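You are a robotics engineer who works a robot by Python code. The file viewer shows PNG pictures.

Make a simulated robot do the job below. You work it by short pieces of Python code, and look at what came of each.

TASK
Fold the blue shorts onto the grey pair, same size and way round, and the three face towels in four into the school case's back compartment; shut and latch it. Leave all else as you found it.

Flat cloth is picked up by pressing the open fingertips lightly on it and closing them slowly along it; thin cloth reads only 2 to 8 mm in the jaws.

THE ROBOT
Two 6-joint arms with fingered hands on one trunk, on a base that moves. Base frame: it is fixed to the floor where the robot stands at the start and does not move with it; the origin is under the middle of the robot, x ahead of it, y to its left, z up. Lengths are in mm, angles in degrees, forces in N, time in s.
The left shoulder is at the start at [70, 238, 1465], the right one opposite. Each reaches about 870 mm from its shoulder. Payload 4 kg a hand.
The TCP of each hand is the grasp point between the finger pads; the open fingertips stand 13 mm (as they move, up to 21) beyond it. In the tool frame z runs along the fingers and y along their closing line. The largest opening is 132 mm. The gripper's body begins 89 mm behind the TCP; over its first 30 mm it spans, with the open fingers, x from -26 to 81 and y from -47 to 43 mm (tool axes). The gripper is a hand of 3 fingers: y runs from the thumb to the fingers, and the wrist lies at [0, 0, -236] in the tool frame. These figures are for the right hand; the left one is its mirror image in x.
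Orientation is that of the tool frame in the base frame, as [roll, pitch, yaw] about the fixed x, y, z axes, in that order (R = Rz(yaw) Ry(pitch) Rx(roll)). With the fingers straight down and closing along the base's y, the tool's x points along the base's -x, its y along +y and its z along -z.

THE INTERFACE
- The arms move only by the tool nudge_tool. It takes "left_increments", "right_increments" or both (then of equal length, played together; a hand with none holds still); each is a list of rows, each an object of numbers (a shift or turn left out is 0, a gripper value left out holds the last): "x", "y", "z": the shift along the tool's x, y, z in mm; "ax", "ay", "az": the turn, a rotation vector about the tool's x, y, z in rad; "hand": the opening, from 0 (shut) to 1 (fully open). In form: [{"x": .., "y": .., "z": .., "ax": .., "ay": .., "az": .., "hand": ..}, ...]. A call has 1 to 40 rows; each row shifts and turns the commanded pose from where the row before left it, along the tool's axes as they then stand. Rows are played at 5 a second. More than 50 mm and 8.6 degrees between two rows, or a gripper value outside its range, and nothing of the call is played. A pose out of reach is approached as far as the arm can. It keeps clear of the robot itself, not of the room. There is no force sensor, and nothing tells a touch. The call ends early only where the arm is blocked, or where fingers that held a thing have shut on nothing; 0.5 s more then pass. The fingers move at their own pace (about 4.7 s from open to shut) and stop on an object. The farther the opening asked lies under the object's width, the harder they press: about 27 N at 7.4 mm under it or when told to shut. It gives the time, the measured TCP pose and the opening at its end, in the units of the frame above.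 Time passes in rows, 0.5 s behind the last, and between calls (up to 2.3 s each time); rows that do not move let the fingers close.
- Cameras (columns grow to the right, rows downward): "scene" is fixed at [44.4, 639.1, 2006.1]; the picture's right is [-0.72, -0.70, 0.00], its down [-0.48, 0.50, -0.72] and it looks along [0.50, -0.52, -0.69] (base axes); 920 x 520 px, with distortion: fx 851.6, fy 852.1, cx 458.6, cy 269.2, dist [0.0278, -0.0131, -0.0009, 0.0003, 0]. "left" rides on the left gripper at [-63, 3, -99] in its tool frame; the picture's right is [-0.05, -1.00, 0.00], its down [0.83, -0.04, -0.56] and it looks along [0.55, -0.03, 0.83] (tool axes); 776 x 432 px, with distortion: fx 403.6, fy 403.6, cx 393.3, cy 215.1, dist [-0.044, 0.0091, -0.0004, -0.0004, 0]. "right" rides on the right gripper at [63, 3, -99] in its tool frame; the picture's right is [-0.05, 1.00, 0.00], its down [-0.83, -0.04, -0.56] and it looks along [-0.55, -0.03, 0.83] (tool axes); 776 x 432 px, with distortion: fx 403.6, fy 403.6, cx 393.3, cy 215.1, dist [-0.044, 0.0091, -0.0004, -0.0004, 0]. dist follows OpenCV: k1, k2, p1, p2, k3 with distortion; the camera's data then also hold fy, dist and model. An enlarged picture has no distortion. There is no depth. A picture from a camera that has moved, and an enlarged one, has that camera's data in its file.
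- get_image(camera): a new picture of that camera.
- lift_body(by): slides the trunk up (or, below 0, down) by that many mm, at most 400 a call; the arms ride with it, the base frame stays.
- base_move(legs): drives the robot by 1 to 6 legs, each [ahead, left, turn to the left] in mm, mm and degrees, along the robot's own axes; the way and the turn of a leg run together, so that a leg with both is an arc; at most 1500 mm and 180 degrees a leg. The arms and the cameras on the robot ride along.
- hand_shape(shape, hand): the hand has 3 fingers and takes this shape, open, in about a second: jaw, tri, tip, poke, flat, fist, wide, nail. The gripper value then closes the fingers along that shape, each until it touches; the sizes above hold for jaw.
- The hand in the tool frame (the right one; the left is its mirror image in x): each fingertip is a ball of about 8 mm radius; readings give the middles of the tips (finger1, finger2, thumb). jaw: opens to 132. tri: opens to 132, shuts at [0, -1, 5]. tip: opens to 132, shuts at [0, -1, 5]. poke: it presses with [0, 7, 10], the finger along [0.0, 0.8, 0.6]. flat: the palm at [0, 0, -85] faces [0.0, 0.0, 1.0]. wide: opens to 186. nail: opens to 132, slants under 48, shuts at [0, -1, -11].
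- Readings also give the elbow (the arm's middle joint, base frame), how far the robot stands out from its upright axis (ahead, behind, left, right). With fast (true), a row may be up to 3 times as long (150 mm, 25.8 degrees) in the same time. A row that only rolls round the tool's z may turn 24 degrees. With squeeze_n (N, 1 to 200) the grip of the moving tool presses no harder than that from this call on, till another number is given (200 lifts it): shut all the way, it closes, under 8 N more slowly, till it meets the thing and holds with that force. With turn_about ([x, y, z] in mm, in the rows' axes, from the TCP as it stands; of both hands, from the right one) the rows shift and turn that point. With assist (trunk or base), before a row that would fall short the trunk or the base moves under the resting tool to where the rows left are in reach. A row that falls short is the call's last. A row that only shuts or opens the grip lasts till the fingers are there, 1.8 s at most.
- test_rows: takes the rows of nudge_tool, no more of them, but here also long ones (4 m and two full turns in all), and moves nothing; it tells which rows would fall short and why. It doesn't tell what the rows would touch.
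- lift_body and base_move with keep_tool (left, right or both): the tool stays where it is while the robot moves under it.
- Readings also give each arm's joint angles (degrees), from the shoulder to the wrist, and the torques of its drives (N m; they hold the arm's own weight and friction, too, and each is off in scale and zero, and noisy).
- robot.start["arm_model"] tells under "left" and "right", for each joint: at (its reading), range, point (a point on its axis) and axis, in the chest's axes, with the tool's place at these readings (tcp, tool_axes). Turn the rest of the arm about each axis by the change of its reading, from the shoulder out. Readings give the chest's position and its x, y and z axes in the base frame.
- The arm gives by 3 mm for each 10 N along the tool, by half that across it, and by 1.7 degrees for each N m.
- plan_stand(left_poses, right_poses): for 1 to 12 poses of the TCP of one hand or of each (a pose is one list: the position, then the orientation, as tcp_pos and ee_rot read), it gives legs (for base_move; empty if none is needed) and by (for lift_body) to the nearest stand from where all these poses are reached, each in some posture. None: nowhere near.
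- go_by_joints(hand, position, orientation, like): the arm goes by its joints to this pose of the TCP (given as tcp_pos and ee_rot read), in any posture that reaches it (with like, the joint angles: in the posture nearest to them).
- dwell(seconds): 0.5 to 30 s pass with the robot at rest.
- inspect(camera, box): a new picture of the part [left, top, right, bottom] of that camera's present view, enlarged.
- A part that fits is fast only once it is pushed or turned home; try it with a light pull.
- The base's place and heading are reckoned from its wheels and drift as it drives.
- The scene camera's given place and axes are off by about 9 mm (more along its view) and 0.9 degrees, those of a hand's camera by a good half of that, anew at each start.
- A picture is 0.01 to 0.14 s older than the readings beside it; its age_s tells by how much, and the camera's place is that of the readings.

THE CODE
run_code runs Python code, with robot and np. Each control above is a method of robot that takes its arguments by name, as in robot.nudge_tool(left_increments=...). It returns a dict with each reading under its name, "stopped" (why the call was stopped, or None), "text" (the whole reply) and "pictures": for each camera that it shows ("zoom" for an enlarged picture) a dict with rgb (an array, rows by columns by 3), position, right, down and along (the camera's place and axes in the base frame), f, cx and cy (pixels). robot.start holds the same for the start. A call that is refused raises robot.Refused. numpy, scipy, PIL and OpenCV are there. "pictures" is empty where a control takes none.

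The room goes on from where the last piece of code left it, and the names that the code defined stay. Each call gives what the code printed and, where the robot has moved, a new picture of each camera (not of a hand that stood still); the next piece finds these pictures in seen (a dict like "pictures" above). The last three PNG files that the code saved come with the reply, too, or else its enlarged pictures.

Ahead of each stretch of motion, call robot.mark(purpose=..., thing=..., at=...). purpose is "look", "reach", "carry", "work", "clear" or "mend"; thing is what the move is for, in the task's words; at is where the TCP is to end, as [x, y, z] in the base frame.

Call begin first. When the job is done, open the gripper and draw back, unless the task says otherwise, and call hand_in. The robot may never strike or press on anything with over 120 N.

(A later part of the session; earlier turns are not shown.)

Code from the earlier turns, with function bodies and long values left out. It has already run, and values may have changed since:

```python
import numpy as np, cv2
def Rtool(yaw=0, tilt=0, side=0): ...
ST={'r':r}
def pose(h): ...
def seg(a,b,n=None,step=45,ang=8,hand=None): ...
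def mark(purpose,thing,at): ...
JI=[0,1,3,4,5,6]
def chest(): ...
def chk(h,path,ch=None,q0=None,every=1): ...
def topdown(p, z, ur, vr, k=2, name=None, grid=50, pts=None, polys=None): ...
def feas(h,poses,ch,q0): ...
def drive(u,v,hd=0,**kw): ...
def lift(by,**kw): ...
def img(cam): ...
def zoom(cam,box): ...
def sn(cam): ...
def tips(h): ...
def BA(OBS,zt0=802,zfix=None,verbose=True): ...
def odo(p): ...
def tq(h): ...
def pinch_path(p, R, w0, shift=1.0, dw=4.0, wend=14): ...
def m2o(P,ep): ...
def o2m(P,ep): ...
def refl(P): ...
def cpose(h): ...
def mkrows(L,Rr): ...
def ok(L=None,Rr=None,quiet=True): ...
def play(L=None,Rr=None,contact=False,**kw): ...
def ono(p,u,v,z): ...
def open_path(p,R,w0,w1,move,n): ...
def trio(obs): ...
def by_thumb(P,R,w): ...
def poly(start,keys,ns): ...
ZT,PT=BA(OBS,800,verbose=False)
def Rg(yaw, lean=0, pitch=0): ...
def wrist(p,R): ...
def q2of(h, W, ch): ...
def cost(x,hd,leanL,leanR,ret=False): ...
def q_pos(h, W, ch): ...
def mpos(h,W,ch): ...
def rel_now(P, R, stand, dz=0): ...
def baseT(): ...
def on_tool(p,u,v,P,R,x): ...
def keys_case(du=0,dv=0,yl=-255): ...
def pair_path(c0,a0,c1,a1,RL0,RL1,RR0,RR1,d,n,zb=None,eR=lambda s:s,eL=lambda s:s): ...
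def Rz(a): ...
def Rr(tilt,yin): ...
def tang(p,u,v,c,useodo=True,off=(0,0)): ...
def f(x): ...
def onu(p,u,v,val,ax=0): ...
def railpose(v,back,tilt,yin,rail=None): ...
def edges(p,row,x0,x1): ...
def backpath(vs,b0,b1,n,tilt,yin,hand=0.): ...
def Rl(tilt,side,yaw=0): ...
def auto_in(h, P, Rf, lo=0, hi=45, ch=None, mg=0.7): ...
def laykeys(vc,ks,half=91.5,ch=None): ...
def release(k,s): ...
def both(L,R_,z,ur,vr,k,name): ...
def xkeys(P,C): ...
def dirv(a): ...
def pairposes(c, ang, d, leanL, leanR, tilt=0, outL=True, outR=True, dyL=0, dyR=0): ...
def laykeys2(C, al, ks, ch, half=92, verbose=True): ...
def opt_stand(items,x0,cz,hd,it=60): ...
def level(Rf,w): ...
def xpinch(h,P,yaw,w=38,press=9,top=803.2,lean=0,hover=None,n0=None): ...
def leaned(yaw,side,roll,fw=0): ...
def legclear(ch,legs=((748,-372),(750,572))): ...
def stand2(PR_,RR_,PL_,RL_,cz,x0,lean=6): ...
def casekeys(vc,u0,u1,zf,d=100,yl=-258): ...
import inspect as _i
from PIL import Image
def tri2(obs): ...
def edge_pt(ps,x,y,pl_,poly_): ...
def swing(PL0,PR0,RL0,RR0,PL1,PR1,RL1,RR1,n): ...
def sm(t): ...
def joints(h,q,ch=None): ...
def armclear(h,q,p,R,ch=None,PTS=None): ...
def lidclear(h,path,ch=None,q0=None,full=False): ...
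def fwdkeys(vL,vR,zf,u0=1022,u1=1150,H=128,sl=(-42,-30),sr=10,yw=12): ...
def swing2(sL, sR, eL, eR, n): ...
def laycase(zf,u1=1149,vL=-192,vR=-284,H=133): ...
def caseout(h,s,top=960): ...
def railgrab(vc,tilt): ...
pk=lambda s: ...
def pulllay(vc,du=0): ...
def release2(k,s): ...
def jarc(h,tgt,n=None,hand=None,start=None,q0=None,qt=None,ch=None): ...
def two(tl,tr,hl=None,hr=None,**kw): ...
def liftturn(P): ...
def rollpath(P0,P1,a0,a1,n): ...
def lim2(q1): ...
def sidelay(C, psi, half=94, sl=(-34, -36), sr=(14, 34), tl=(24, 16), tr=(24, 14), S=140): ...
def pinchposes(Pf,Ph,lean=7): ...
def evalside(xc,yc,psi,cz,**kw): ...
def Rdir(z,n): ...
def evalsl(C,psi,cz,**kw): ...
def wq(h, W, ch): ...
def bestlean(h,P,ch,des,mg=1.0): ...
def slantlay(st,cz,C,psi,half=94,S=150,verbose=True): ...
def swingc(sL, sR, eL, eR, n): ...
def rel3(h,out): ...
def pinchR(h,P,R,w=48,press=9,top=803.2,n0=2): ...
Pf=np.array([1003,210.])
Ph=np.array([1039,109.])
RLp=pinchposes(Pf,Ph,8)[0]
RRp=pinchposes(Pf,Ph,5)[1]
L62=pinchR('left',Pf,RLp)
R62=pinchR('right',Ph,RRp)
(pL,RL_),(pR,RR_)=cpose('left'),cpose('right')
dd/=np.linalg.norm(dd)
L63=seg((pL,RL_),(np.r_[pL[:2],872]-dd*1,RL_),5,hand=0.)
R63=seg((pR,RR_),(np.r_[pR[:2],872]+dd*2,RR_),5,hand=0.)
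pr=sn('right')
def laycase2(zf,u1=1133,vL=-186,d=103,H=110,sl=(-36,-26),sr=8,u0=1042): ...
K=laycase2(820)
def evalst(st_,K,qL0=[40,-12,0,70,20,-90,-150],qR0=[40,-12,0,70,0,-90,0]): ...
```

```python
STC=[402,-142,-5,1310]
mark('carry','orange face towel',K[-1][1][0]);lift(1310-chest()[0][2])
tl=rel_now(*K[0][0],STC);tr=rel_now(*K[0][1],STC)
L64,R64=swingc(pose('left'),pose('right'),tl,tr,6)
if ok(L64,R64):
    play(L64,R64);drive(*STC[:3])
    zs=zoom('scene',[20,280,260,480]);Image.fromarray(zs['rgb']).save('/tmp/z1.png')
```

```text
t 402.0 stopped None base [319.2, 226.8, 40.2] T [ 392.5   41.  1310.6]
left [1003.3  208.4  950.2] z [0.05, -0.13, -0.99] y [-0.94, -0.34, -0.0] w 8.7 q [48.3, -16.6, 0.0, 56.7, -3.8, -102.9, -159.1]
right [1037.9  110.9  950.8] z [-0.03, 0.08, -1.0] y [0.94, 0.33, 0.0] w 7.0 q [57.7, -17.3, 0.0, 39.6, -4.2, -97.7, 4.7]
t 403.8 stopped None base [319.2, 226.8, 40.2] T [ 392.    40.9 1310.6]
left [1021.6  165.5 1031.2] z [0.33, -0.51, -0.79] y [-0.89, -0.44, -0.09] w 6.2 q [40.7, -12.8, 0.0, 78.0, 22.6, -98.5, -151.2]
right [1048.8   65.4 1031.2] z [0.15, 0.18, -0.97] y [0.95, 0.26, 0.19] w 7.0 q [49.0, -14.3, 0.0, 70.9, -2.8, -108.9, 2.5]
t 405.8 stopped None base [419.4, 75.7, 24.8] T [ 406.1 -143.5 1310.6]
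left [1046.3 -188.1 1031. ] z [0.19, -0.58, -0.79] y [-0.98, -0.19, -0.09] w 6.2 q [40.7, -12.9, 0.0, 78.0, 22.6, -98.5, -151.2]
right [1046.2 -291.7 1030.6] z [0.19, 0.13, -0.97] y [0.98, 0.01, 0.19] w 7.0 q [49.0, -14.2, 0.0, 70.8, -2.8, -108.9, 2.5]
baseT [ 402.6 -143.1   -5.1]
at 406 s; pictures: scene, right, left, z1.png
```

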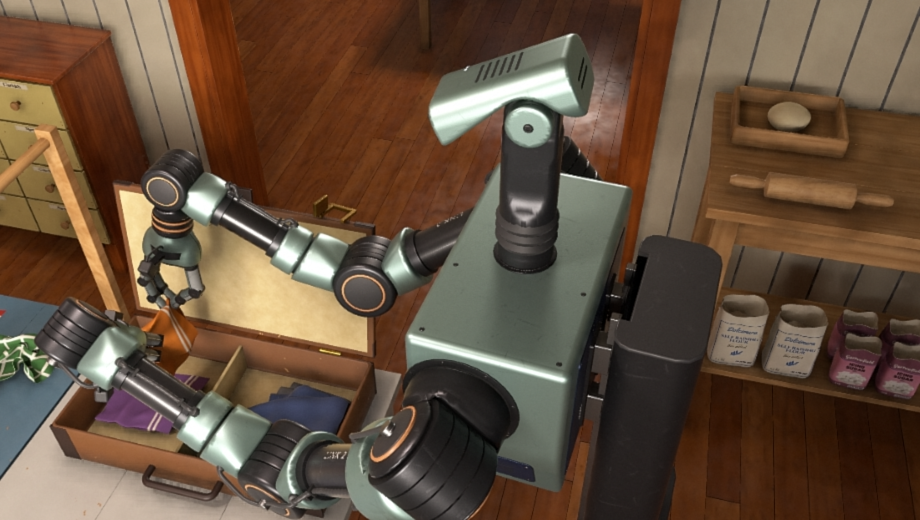

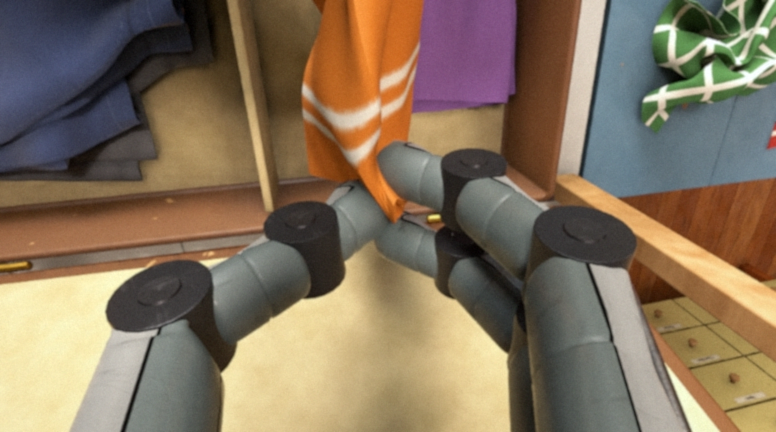

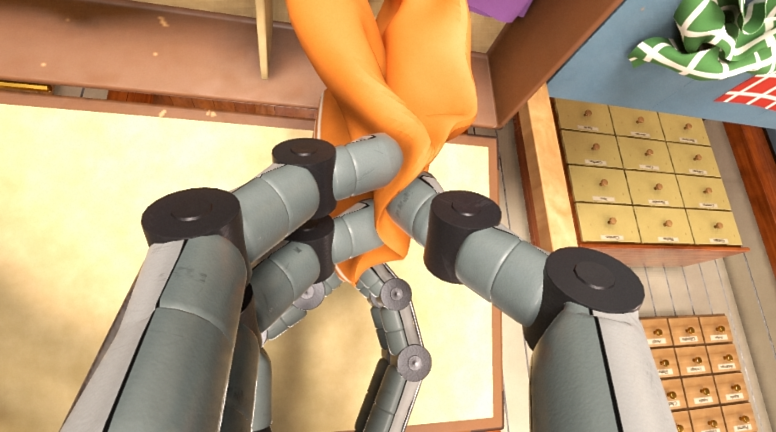

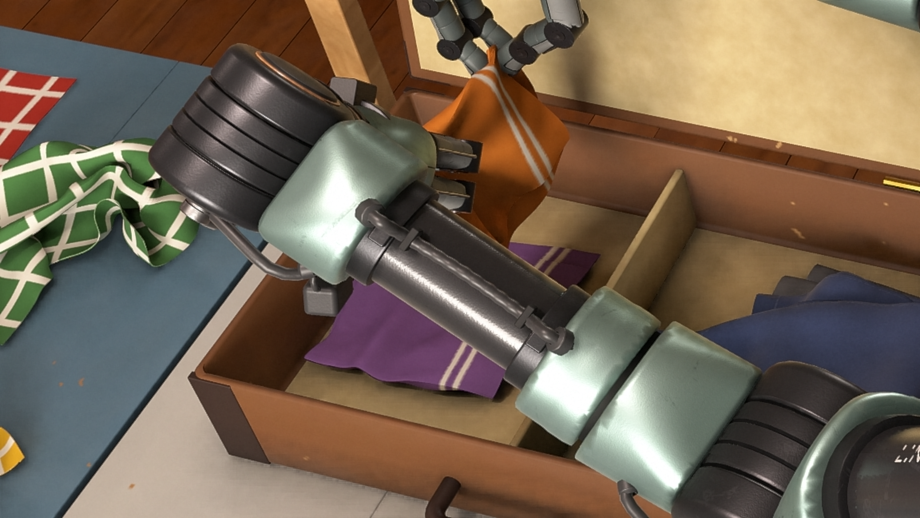

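```python
pr=sn('right');pl=sn('left')
print('far wall rim',ono(pr,574,60,887),ono(pr,550,196,887),'divider',ono(pr,240,20,882),ono(pr,272,210,882),ono(pl,265,78,882),'purple',ono(pr,510,102,815))
L65=poly(pose('left'),[k[0] for k in K[1:]],[4,2,3,4]);R65=poly(pose('right'),[k[1] for k in K[1:]],[4,2,3,4])
print(lidclear('right',R65,full=True))
if ok(L65,R65): play(L65,R65)
zs=zoom('scene',[20,290,260,480]);Image.fromarray(zs['rgb']).save('/tmp/z1.png')
```

```text
far wall rim [1199.4 -269.   887. ] [1194.7 -364.8  887. ] divider [ 996.1 -236.8  882. ] [ 994.2 -352.1  882. ] [ 992.3 -335.7  882. ] purple [1192.  -307.9  815. ]
(23, 'elbow', 12)
t 409.9 stopped None base [419.4, 75.8, 24.8] T [ 406.1 -141.3 1310.6]
left [1133.7 -184.4  845.8] z [0.45, -0.4, -0.8] y [-0.89, -0.29, -0.36] w 6.2 q [45.2, -12.9, 0.0, 35.7, 10.8, -49.1, -160.8]
right [1134.1 -287.5  846.1] z [0.45, 0.13, -0.88] y [0.89, -0.03, 0.45] w 7.0 q [50.9, -11.1, 0.0, 29.5, -0.8, -53.3, 2.0]
at 410 s; pictures: scene, right, left, z1.png
```

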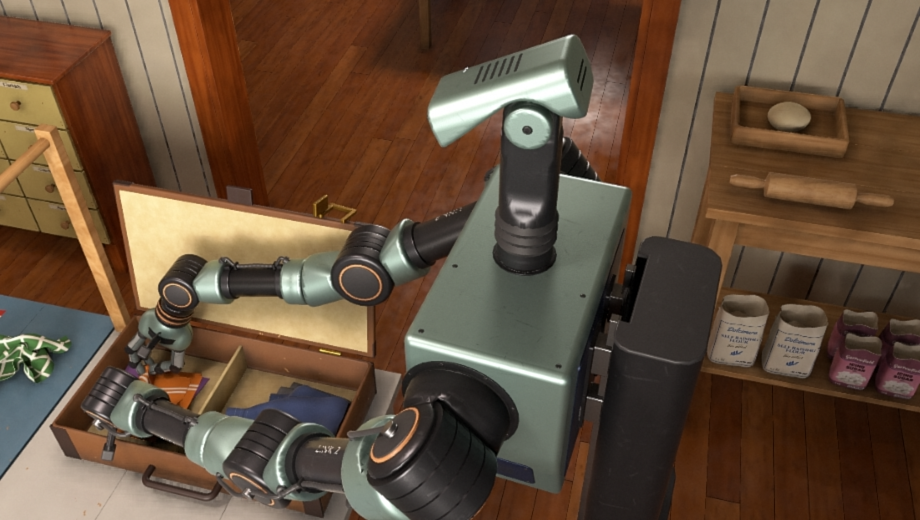

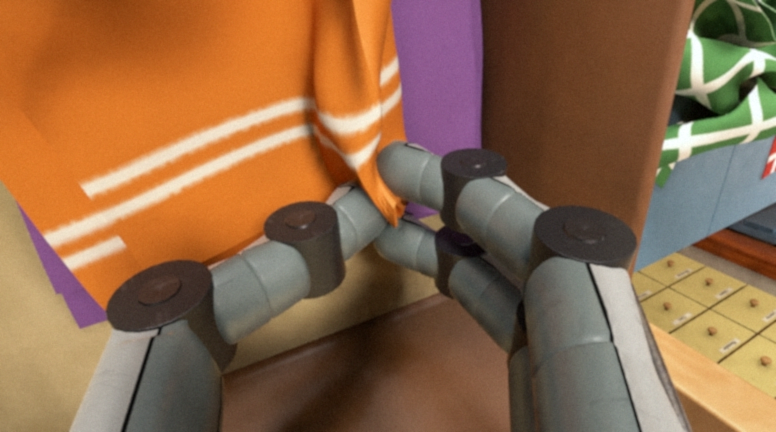

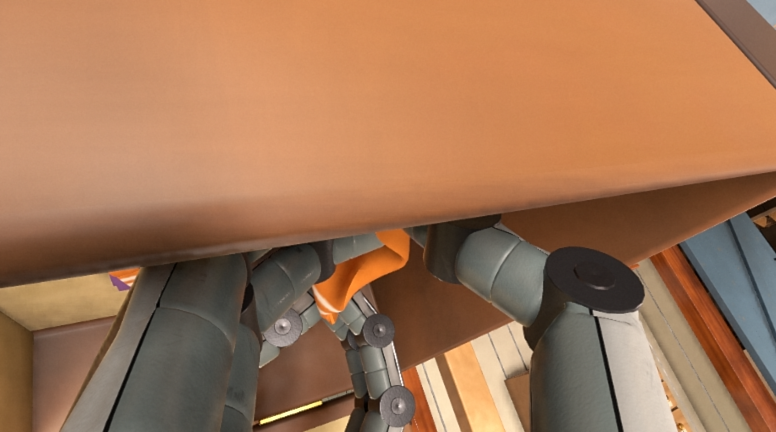

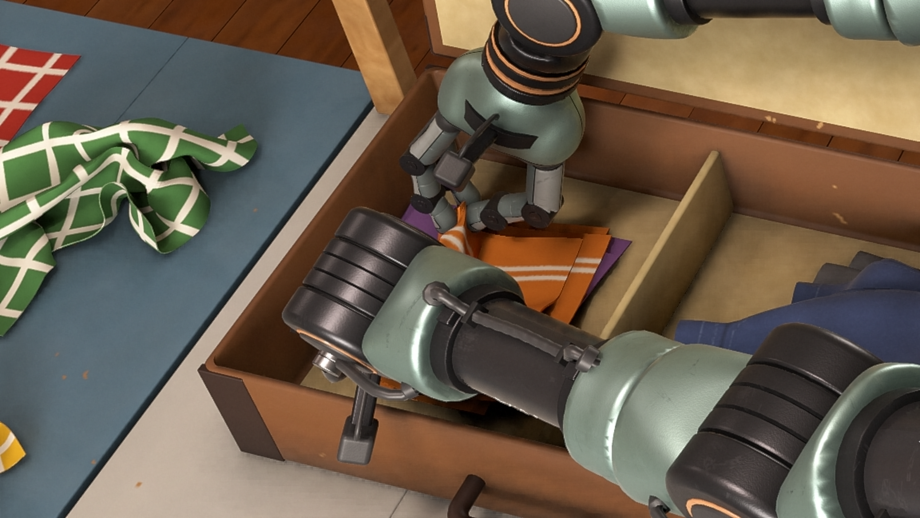

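```python
L66=caseout('left',1.5,top=965);R66=caseout('right',0.3,top=965)
if ok(L66,R66):
    mark('clear','orange face towel',R66[-1][0]);play(L66,R66)
zs=zoom('scene',[20,290,260,480]);Image.fromarray(zs['rgb']).save('/tmp/z1.png')
pr=img('right');topdown(odo(pr),825,(980,1230),(-380,-100),k=2.5,name='/tmp/z3.png')
```

```text
t 413.1 stopped None base [419.4, 75.8, 24.8] T [ 406.1 -141.3 1310.7]
left [1108.5 -163.6  966.3] z [0.45, -0.4, -0.8] y [-0.89, -0.29, -0.36] w 39.8 q [37.2, -14.7, 0.0, 71.3, 6.2, -76.8, -156.7]
right [1108.3 -282.7  964.5] z [0.45, 0.13, -0.88] y [0.89, -0.03, 0.45] w 39.2 q [42.8, -14.5, 0.0, 65.1, -4.5, -81.1, 1.6]
at 413 s; pictures: scene, right, left, z1.png, z3.png
```

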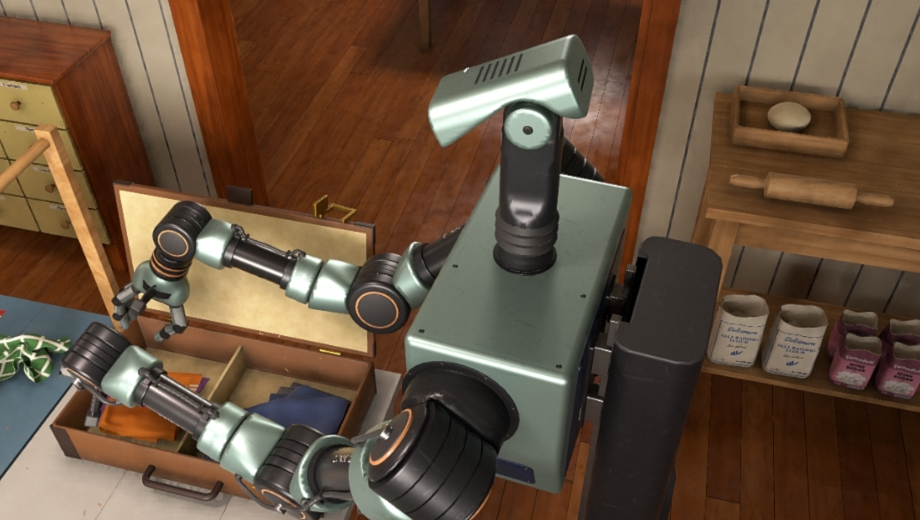

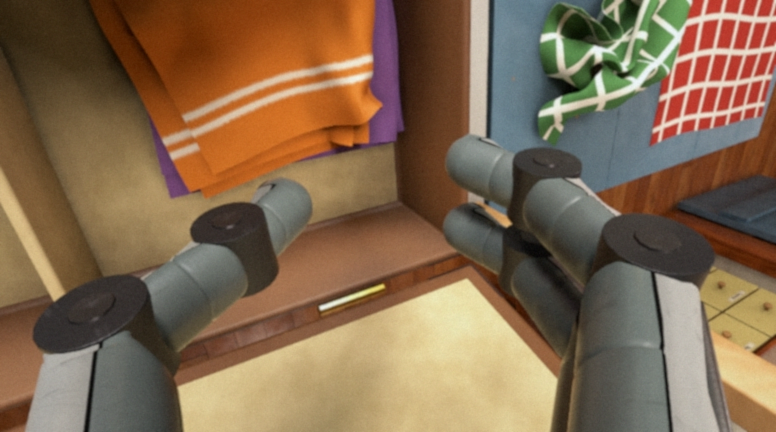

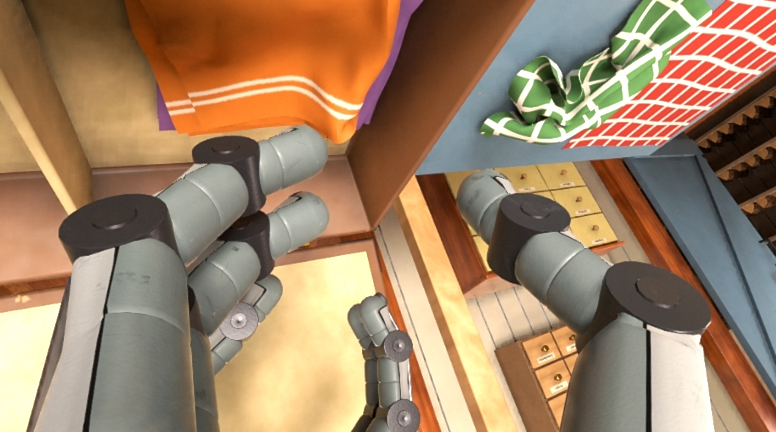

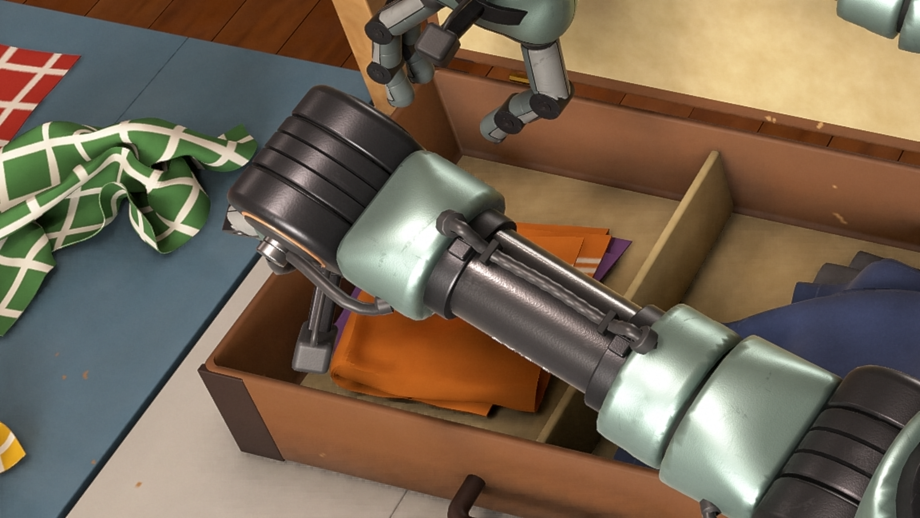

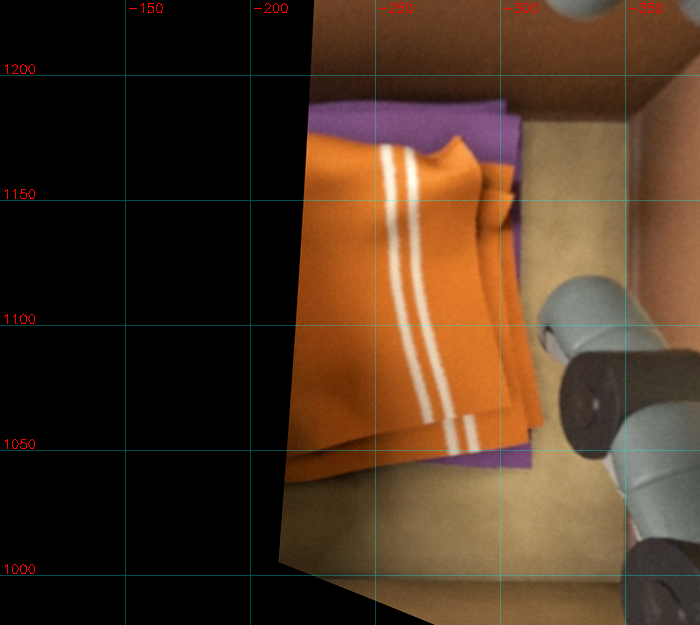

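```python
vc=464
mark('reach','green face towel',[1140,vc-92,1294]);lift(1464-chest()[0][2]);drive(399,vc,0)
HL=(np.array([1140,vc+92,1294.]),Rr(66,-22));HR=(np.array([1140,vc-92,1294.]),Rr(66,22))
L67=jarc('left',HL,hand=46/132,qt=[33,-11,0,94,12,-62,-20]);R67=jarc('right',HR,n=len(L67),hand=46/132)
print(len(L67),[np.round(p[0]).tolist() for p in L67[::3]],[np.round(p[0]).tolist() for p in R67[::3]])
print(ok(L67,R67))
```

```text
t 415.6 stopped None base [419.4, 75.8, 24.8] T [ 406.7 -141.3 1464.2]
left [1108.1 -163.5 1118.4] z [0.45, -0.4, -0.8] y [-0.89, -0.29, -0.36] w 39.8 q [37.0, -14.7, 0.0, 71.5, 6.2, -76.8, -156.7]
right [1107.7 -283.  1116.7] z [0.45, 0.13, -0.88] y [0.89, -0.03, 0.45] w 39.2 q [42.5, -14.5, 0.0, 65.4, -4.5, -81.1, 1.6]
t 419.2 stopped None base [108.1, 602.1, 29.9] T [ 399.6  465.  1464.2]
left [1100.7  504.7 1119.4] z [0.49, -0.35, -0.8] y [-0.86, -0.37, -0.36] w 39.8 q [37.1, -14.8, 0.0, 71.5, 6.2, -76.8, -156.7]
right [1111.4  386.4 1117.6] z [0.44, 0.17, -0.88] y [0.89, 0.05, 0.45] w 39.2 q [42.7, -14.5, 0.0, 65.2, -4.5, -81.1, 1.6]
baseT [396.1 465.   -0. ]
21 [[1103.0, 506.0, 1124.0], [1111.0, 511.0, 1142.0], [1121.0, 519.0, 1167.0], [1130.0, 528.0, 1197.0], [1136.0, 537.0, 1229.0], [1139.0, 546.0, 1258.0], [1140.0, 553.0, 1283.0]] [[1113.0, 386.0, 1121.0], [1122.0, 386.0, 1139.0], [1131.0, 385.0, 1163.0], [1138.0, 383.0, 1193.0], [1143.0, 380.0, 1225.0], [1143.0, 377.0, 1256.0], [1142.0, 374.0, 1282.0]]
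True
at 419 s; pictures: scene, right, left
```

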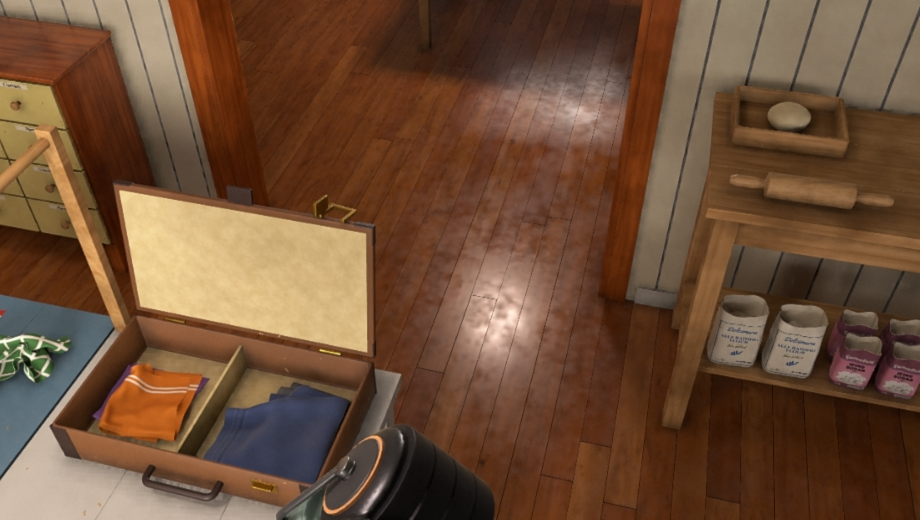

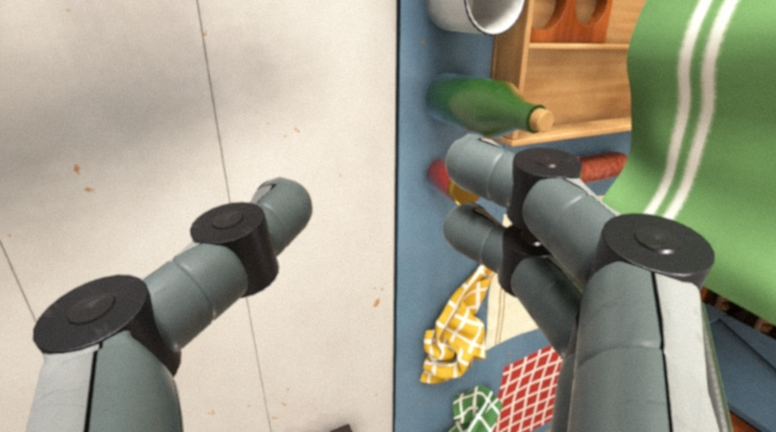

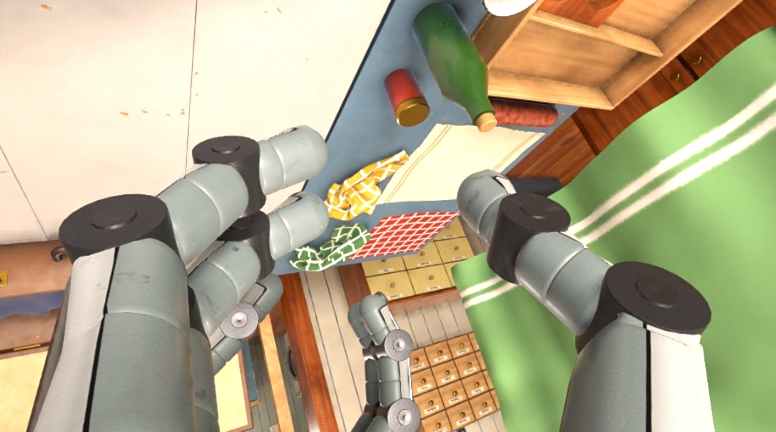

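```python
play(L67,R67)
zs=zoom('scene',[60,330,260,470]);Image.fromarray(zs['rgb']).save('/tmp/z1.png')
```

```text
t 424.4 stopped None base [108.0, 602.3, 29.9] T [ 399.2  467.2 1464.2]
left [1139.1  558.1 1293.5] z [0.85, -0.34, -0.41] y [0.38, -0.15, 0.91] w 45.4 q [34.3, -11.4, 0.0, 93.4, 11.1, -64.9, -19.9]
right [1139.7  373.5 1294.2] z [0.85, 0.34, -0.41] y [0.38, 0.15, 0.91] w 45.1 q [34.6, -10.9, 0.0, 93.2, 11.6, -65.1, -19.9]
at 424 s; pictures: scene, right, left, z1.png
```

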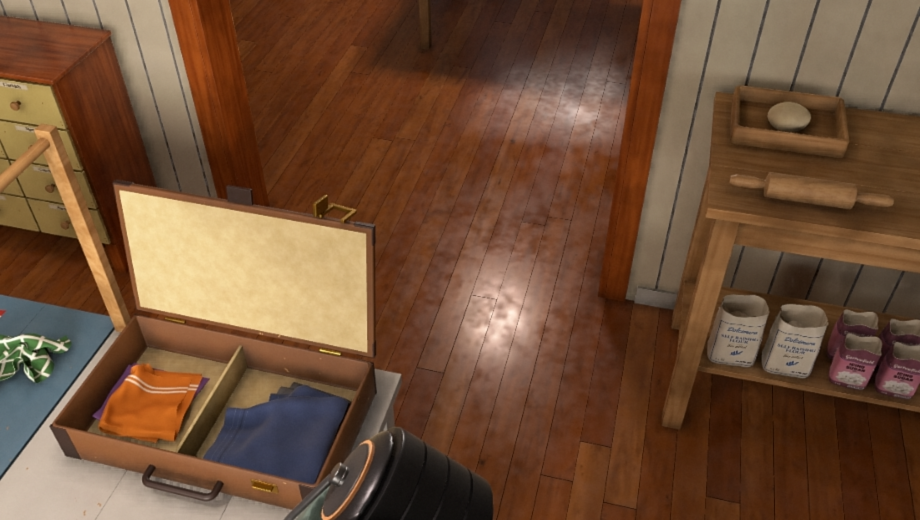

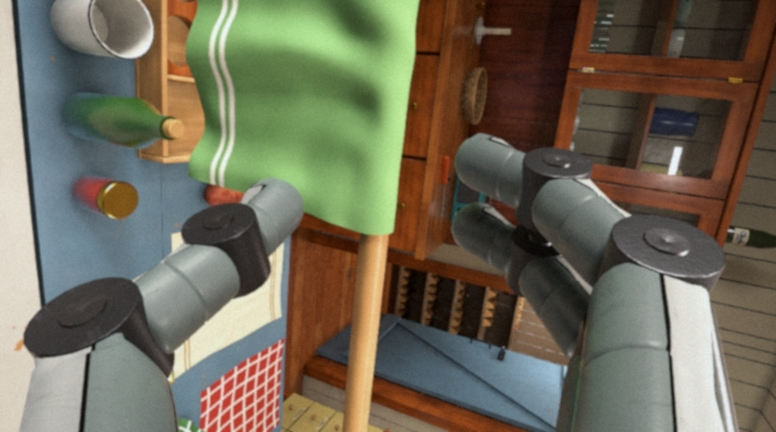

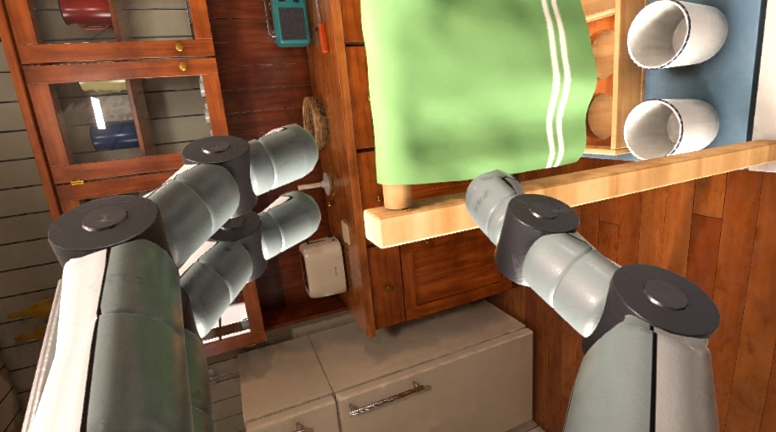

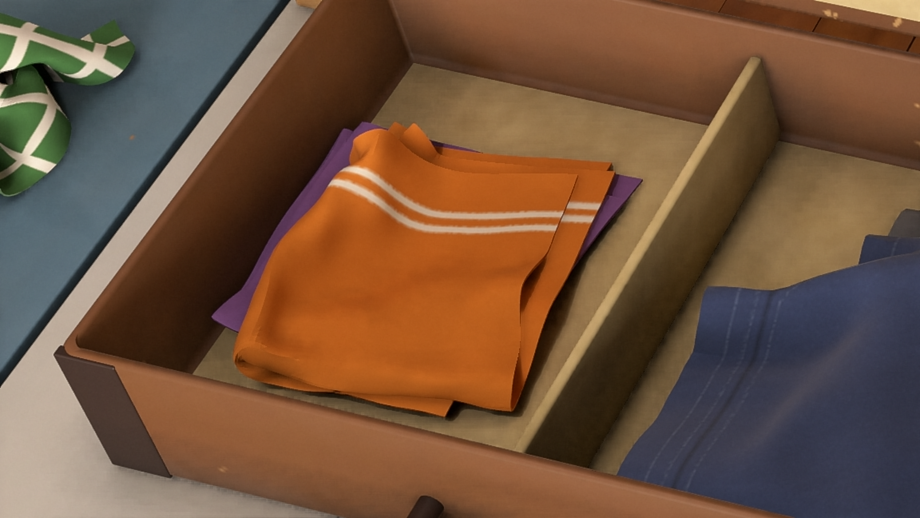

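```python
pl=sn('left');pr=sn('right')
print('L edge',onu(pl,395,184,1256),'rail',onu(pl,397,196,1263),'post',onu(pl,400,212,1253),onu(pl,400,240,1253))
print('R edge',onu(pr,375,235,1256),'rail',onu(pr,371,262,1263),onu(pr,358,262,1263),onu(pr,384,262,1263),onu(pr,358,400,1263))
print('stripes',onu(pl,556,160,1253),onu(pr,218,178,1253),'spot',ono(pr,18,345,799.7),PT['I'])
```

```text
L edge [1256.   574.8 1244.8] rail [1263.   583.9 1241.3] post [1253.   592.  1244.4] [1253.   609.9 1246. ]
R edge [1256.   327.4 1242.6] rail [1263.   306.3 1238.5] [1263.  304. 1229.] [1263.   308.5 1247.7] [1263.   199.5 1238.9]
stripes [1253.   575.3 1118.2] [1253.   344.1 1114.5] spot [1249.7   97.   799.7] [1261.   109.2  799.7]
at 424 s; pictures: none, as the robot has not moved
```

```python
zr=zoom('right',[0,200,200,400]);Image.fromarray(zr['rgb']).save('/tmp/z3.png')
zl=zoom('left',[660,0,776,180]);Image.fromarray(zl['rgb']).save('/tmp/z2.png')
print([ono(pr,x,y,799.7) for x,y in((17,60),(28,200),(38,290))],[ono(pl,x,y,799.7) for x,y in((757,20),(754,130))])
```

```text
[array([1278.8,  420.1,  799.7]), array([1276.4,  268.7,  799.7]), array([1276.2,  158. ,  799.7])] [array([1288.6,  466.6,  799.7]), array([1280.7,  581.8,  799.7])]
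at 424 s; pictures: z3.png, z2.png
```

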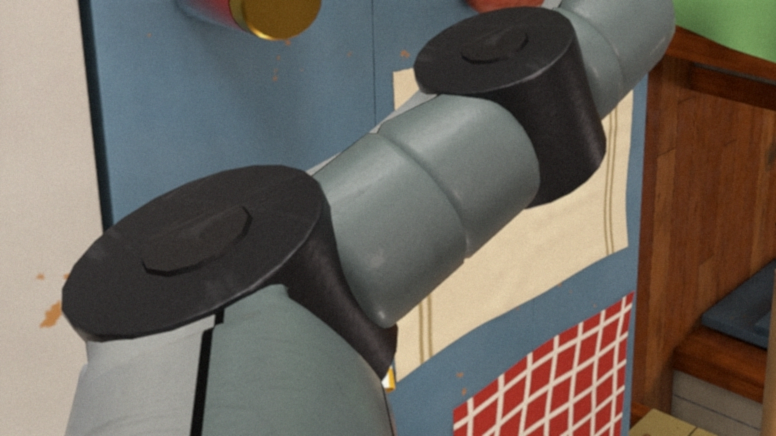

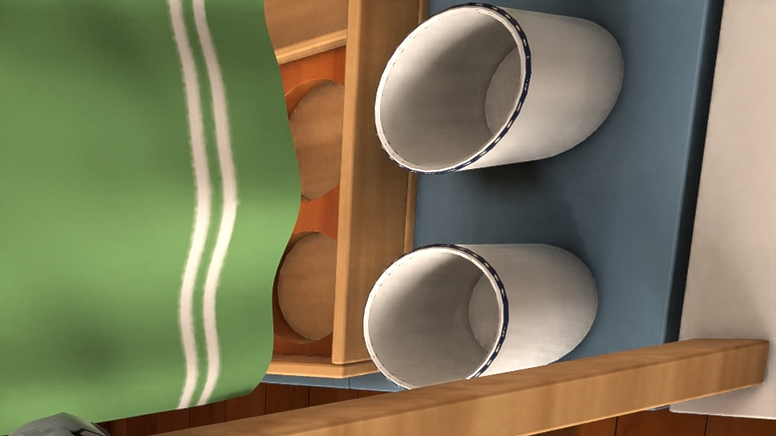

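```python
print(ono(zr,52,315,799.7),[ono(zr,x,y,799.7) for x,y in((80,20),(99,210))],[ono(zl,x,y,799.7) for x,y in((720,20),(684,320))])
zr2=zoom('right',[300,200,440,340]);Image.fromarray(zr2['rgb']).save('/tmp/z3.png')
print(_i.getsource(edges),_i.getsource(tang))
```

```text
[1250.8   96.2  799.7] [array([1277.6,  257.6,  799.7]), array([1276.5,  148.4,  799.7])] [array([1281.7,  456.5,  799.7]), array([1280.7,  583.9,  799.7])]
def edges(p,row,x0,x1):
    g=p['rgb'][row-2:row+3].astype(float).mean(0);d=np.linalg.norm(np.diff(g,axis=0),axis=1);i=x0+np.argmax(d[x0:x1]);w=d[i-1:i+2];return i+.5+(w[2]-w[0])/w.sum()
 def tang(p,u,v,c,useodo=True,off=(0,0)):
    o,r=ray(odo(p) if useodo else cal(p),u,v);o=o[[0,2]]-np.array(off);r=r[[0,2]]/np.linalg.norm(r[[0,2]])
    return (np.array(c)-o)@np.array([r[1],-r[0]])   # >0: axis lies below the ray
at 424 s; pictures: z3.png
```

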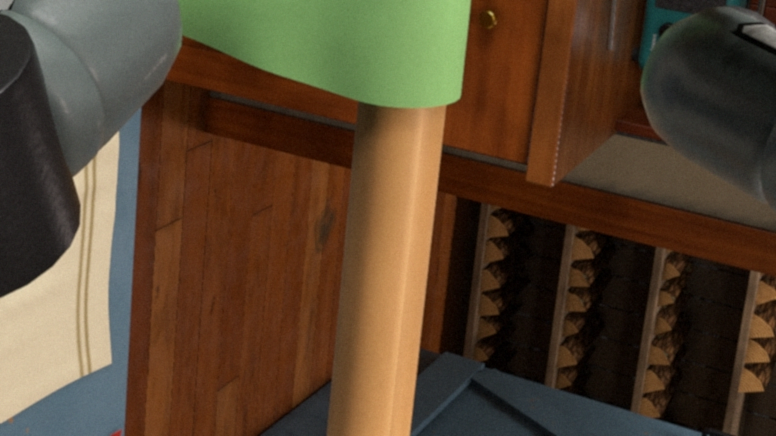

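```python
RAIL=np.array([1258.,0,1241.8]);vc=450.5;tilt=73
def railgrab(vc,tilt,yl=(-13,-7),yr=(5,1)):
    P=[];Bk=[]
    for h,v,y in zip(('left','right'),(vc+92,vc-92),(yl,yr)):
        a_=railpose(v,36,tilt,y[0]);b_=railpose(v,-1,tilt,y[1])
        P.append(poly(pose(h),[a_+(44/132,),b_+(40/132,)],[4,4])+[b_+(0.,)]*2)
        Bk.append([railpose(v,-1+14*i/7,tilt,y[1])+(0.,) for i in range(1,8)])
    return P,Bk
(L68,R68),(L69,R69)=railgrab(vc,tilt);chk('left',L68[3::4]+L69[-1:])
if ok(L68+L69,R68+R69):
    mark('reach','green face towel',R68[-1][0]);play(L68,R68,contact=True,squeeze_n=8)
    pl=img('left');pr=img('right');Image.fromarray(np.vstack([pl['rgb'],pr['rgb']])).save('/tmp/z1.png')
    if min(ST['r']['left_gripper_width'],ST['r']['right_gripper_width'])>5:
        mark('carry','green face towel',R69[-1][0]);play(L69,R69,contact=True,squeeze_n=4)
```

```text
0 [1223.6  542.5 1252.3] [ 42.  -13.5  65.5   1.3 -35.6 -11.8] err 0.0
1 [1259.   542.5 1241.5] [ 50.2 -14.1  48.5 -14.4 -26.5   5.4] err 0.0
2 [1245.6  542.5 1245.6] [ 46.7 -14.9  55.4 -13.5 -29.9   3.2] err 0.0
t 428.9 stopped None base [108.0, 602.3, 29.9] T [ 398.8  467.2 1464.3]
left [1258.9  542.3 1242.9] z [0.95, -0.12, -0.29] y [0.29, -0.03, 0.96] w 12.9 q [49.4, -14.3, 0.0, 50.3, -14.1, -27.3, 5.0]
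right [1259.   359.4 1243. ] z [0.96, 0.02, -0.29] y [0.29, 0.01, 0.96] w 13.7 q [48.6, -13.5, 0.0, 52.1, -23.6, -29.1, 14.9]
t 430.9 stopped None base [107.7, 602.1, 29.9] T [ 396.7  467.3 1464.3]
left [1243.2  542.3 1247.2] z [0.95, -0.12, -0.29] y [0.29, -0.03, 0.96] w 11.2 q [45.9, -15.1, 0.0, 57.1, -13.4, -30.6, 2.9]
right [1243.   358.6 1248.1] z [0.96, 0.02, -0.29] y [0.29, 0.01, 0.96] w 10.1 q [45.2, -14.2, 0.0, 58.9, -21.9, -32.3, 11.7]
at 431 s; pictures: scene, right, left, z1.png
```

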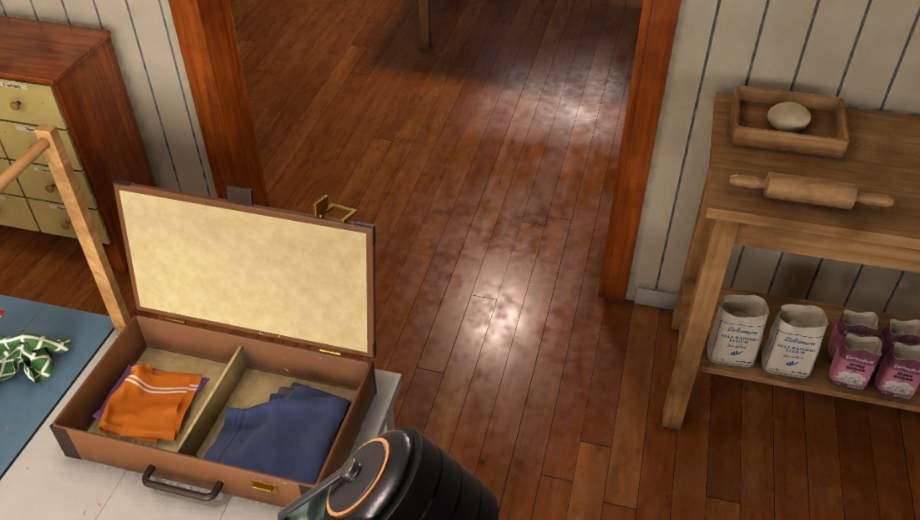

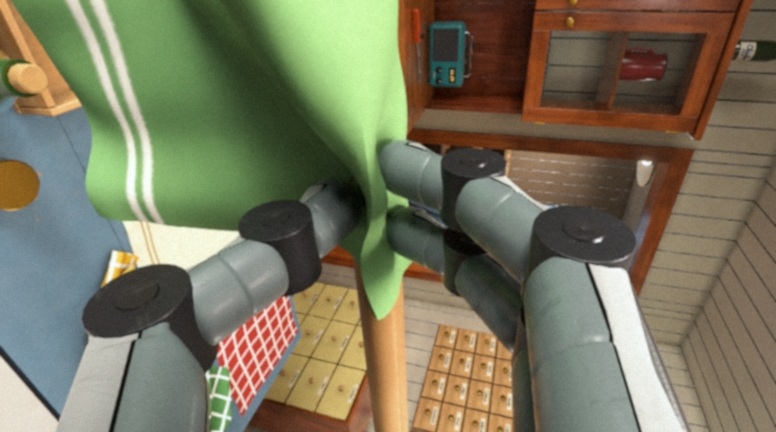

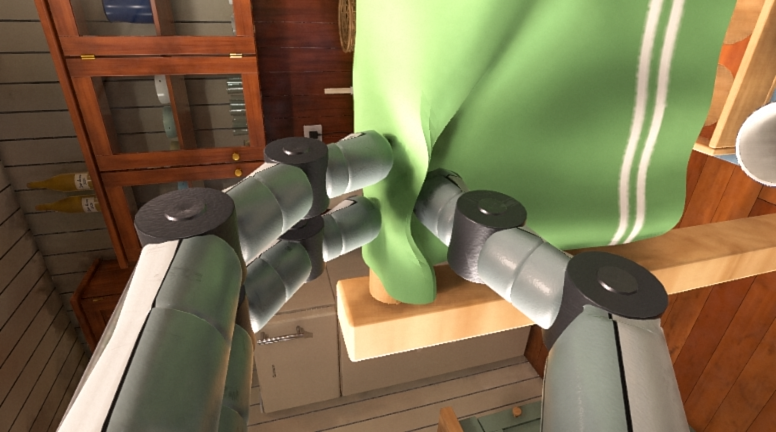

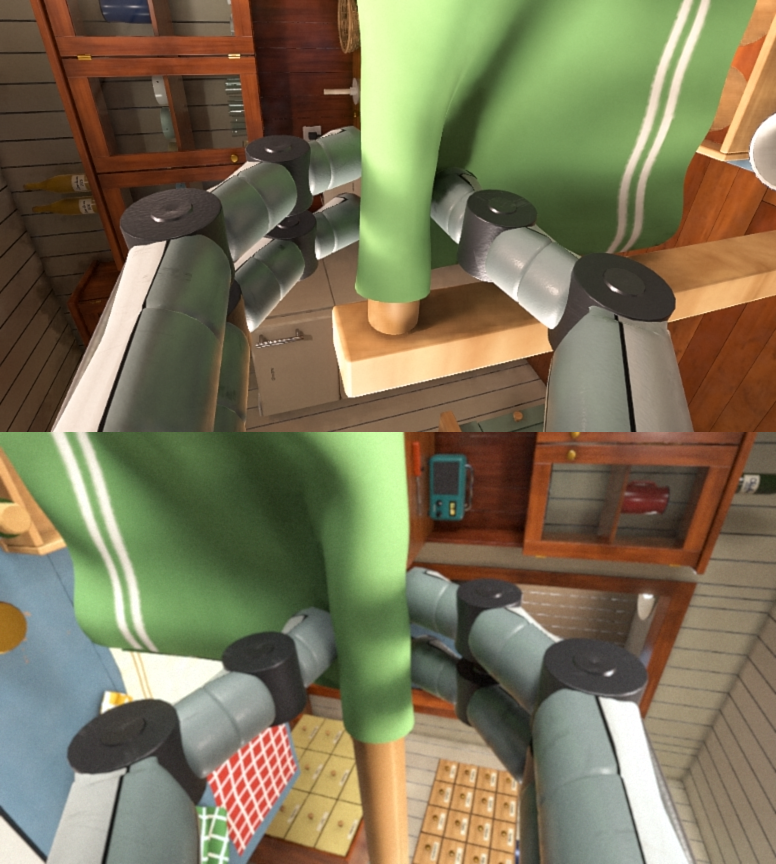

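```python
L70=[cpose('left')+(0.,)]+poly(cpose('left'),[(np.array([1176,456+91.5,1283.]),Rr(64,-21),0.),(np.array([1100,464+91.5,1272.]),Rr(55,-26),0.)],[5,4])
R70=[cpose('right')+(0.,)]+poly(cpose('right'),[(np.array([1176,456-91.5,1283.]),Rr(64,13),0.),(np.array([1100,464-91.5,1272.]),Rr(55,26),0.)],[5,4])
if ok(L70,R70):
    mark('carry','green face towel',R70[-1][0]);play(L70,R70,squeeze_n=200)
b=baseT()
for a_ in [(1464,(520,-10),-48),(1310,(590,-18),-50)]:
    K_=slantlay([b[0],b[1],b[2]],*a_,half=91.5);ch=[b[0]+3,b[1],a_[0],b[2]]
    print(feas('left',[k[0] for k in K_],ch,[50,-10,0,50,20,-80,-40])[0],feas('right',[k[1] for k in K_],ch,[30,-10,0,80,0,-90,40])[0],K_[0][0][0],K_[0][1][0],K_[-1][0][0],K_[-1][1][0])
    globals()['KS%d'%a_[0]]=K_
```

```text
t 434.9 stopped None base [108.0, 602.3, 29.9] T [ 399.1  467.  1464.2]
left [1099.4  555.9 1271.3] z [0.74, -0.36, -0.58] y [0.52, -0.25, 0.82] w 6.7 q [34.2, -12.0, 0.0, 97.5, 9.6, -80.6, -20.7]
right [1100.   372.9 1271.7] z [0.74, 0.36, -0.57] y [0.52, 0.25, 0.82] w 5.9 q [34.2, -11.0, 0.0, 97.6, 10.7, -80.5, -20.8]
1464 (520, -10) -48 L [(32, 7, np.float64(0.0)), (52, -1, np.float64(1.3)), (51, -6, np.float64(8.3)), (33, 5, np.float64(0.1)), (32, 7, np.float64(0.0)), (31, 7, np.float64(0.0))] R [(14, 18, np.float64(1.0)), (17, 18, np.float64(0.8)), (16, 19, np.float64(0.9)), (8, 27, np.float64(2.3)), (-1, 28, np.float64(3.7)), (-3, 38, np.float64(5.2))]
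-5.462415078201907 1.0082161764724318 [1083.9  406.5 1020. ] [ 947.9  284.1 1020. ] [983.6 518.1 828. ] [847.6 395.6 828. ]
1310 (590, -18) -50 L [(38, 1, np.float64(0.3)), (44, -2, np.float64(0.7)), (44, -3, np.float64(0.8)), (33, 6, np.float64(0.0)), (30, 9, np.float64(0.0)), (30, 9, np.float64(0.0))] R [(18, 10, np.float64(0.4)), (16, 10, np.float64(0.5)), (14, 11, np.float64(0.7)), (0, 10, np.float64(2.5)), (-11, 10, np.float64(4.7)), (-13, 30, np.float64(6.1))]
2.8996047403851626 1.0072759402992242 [1152.1  392.7 1020. ] [1011.8  275.1 1020. ] [1055.7  507.6  828. ] [915.5 390.  828. ]
at 435 s; pictures: scene, right, left
```

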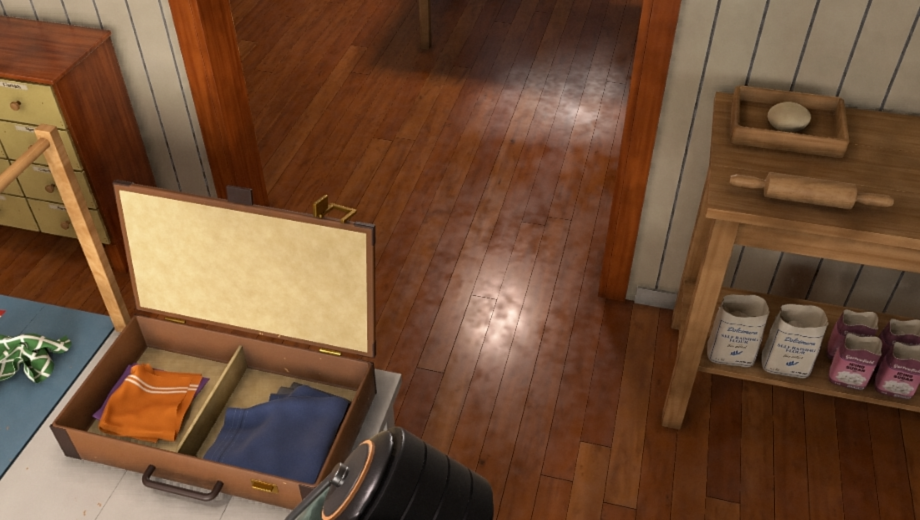

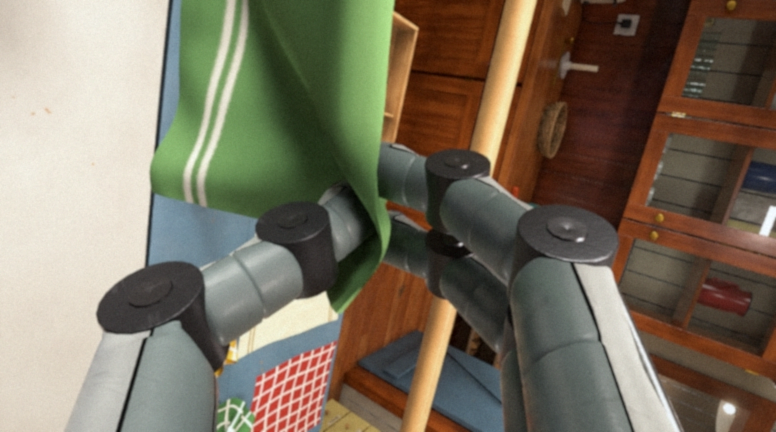

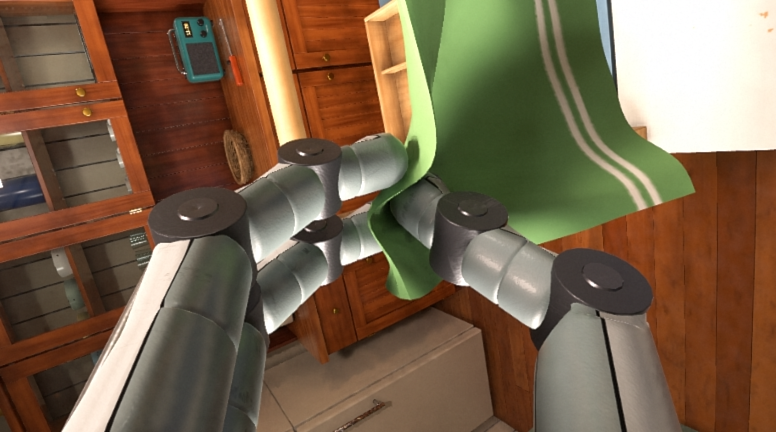

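```python
KS=KS1310;mark('work','green face towel',KS[-1][1][0]);lift(1310-chest()[0][2])
L71,R71=swingc(pose('left'),pose('right'),KS[0][0],KS[0][1],11)
ns=[2,2,3,3,3]
L71+=poly(KS[0][0],[k[0] for k in KS[1:]],ns);R71+=poly(KS[0][1],[k[1] for k in KS[1:]],ns)
if ok(L71,R71): play(L71,R71)
```

```text
t 437.4 stopped None base [108.0, 602.3, 29.9] T [ 398.5  467.2 1310.1]
left [1099.4  555.9 1118.8] z [0.74, -0.36, -0.57] y [0.52, -0.25, 0.82] w 6.7 q [34.4, -12.1, 0.0, 97.5, 9.5, -80.7, -20.7]
right [1099.7  373.1 1118.7] z [0.74, 0.36, -0.57] y [0.51, 0.25, 0.82] w 5.9 q [34.3, -11.0, 0.0, 97.6, 10.8, -80.6, -20.7]
["right hand would fall short: row 4, 5, 6, 7, 8, 9, 10, 11, 12, 13, 14, 15, 16, 17, 18, 19, 20, 21, 22, 23, 24 (row 4: the arm would meet the robot's body; short by 17.0 mm and 8.0 degrees; another posture of the arm reaches the last pose; with assist the robot looks for a place from which the rows are in reach)"]
at 438 s; pictures: scene, right, left
```

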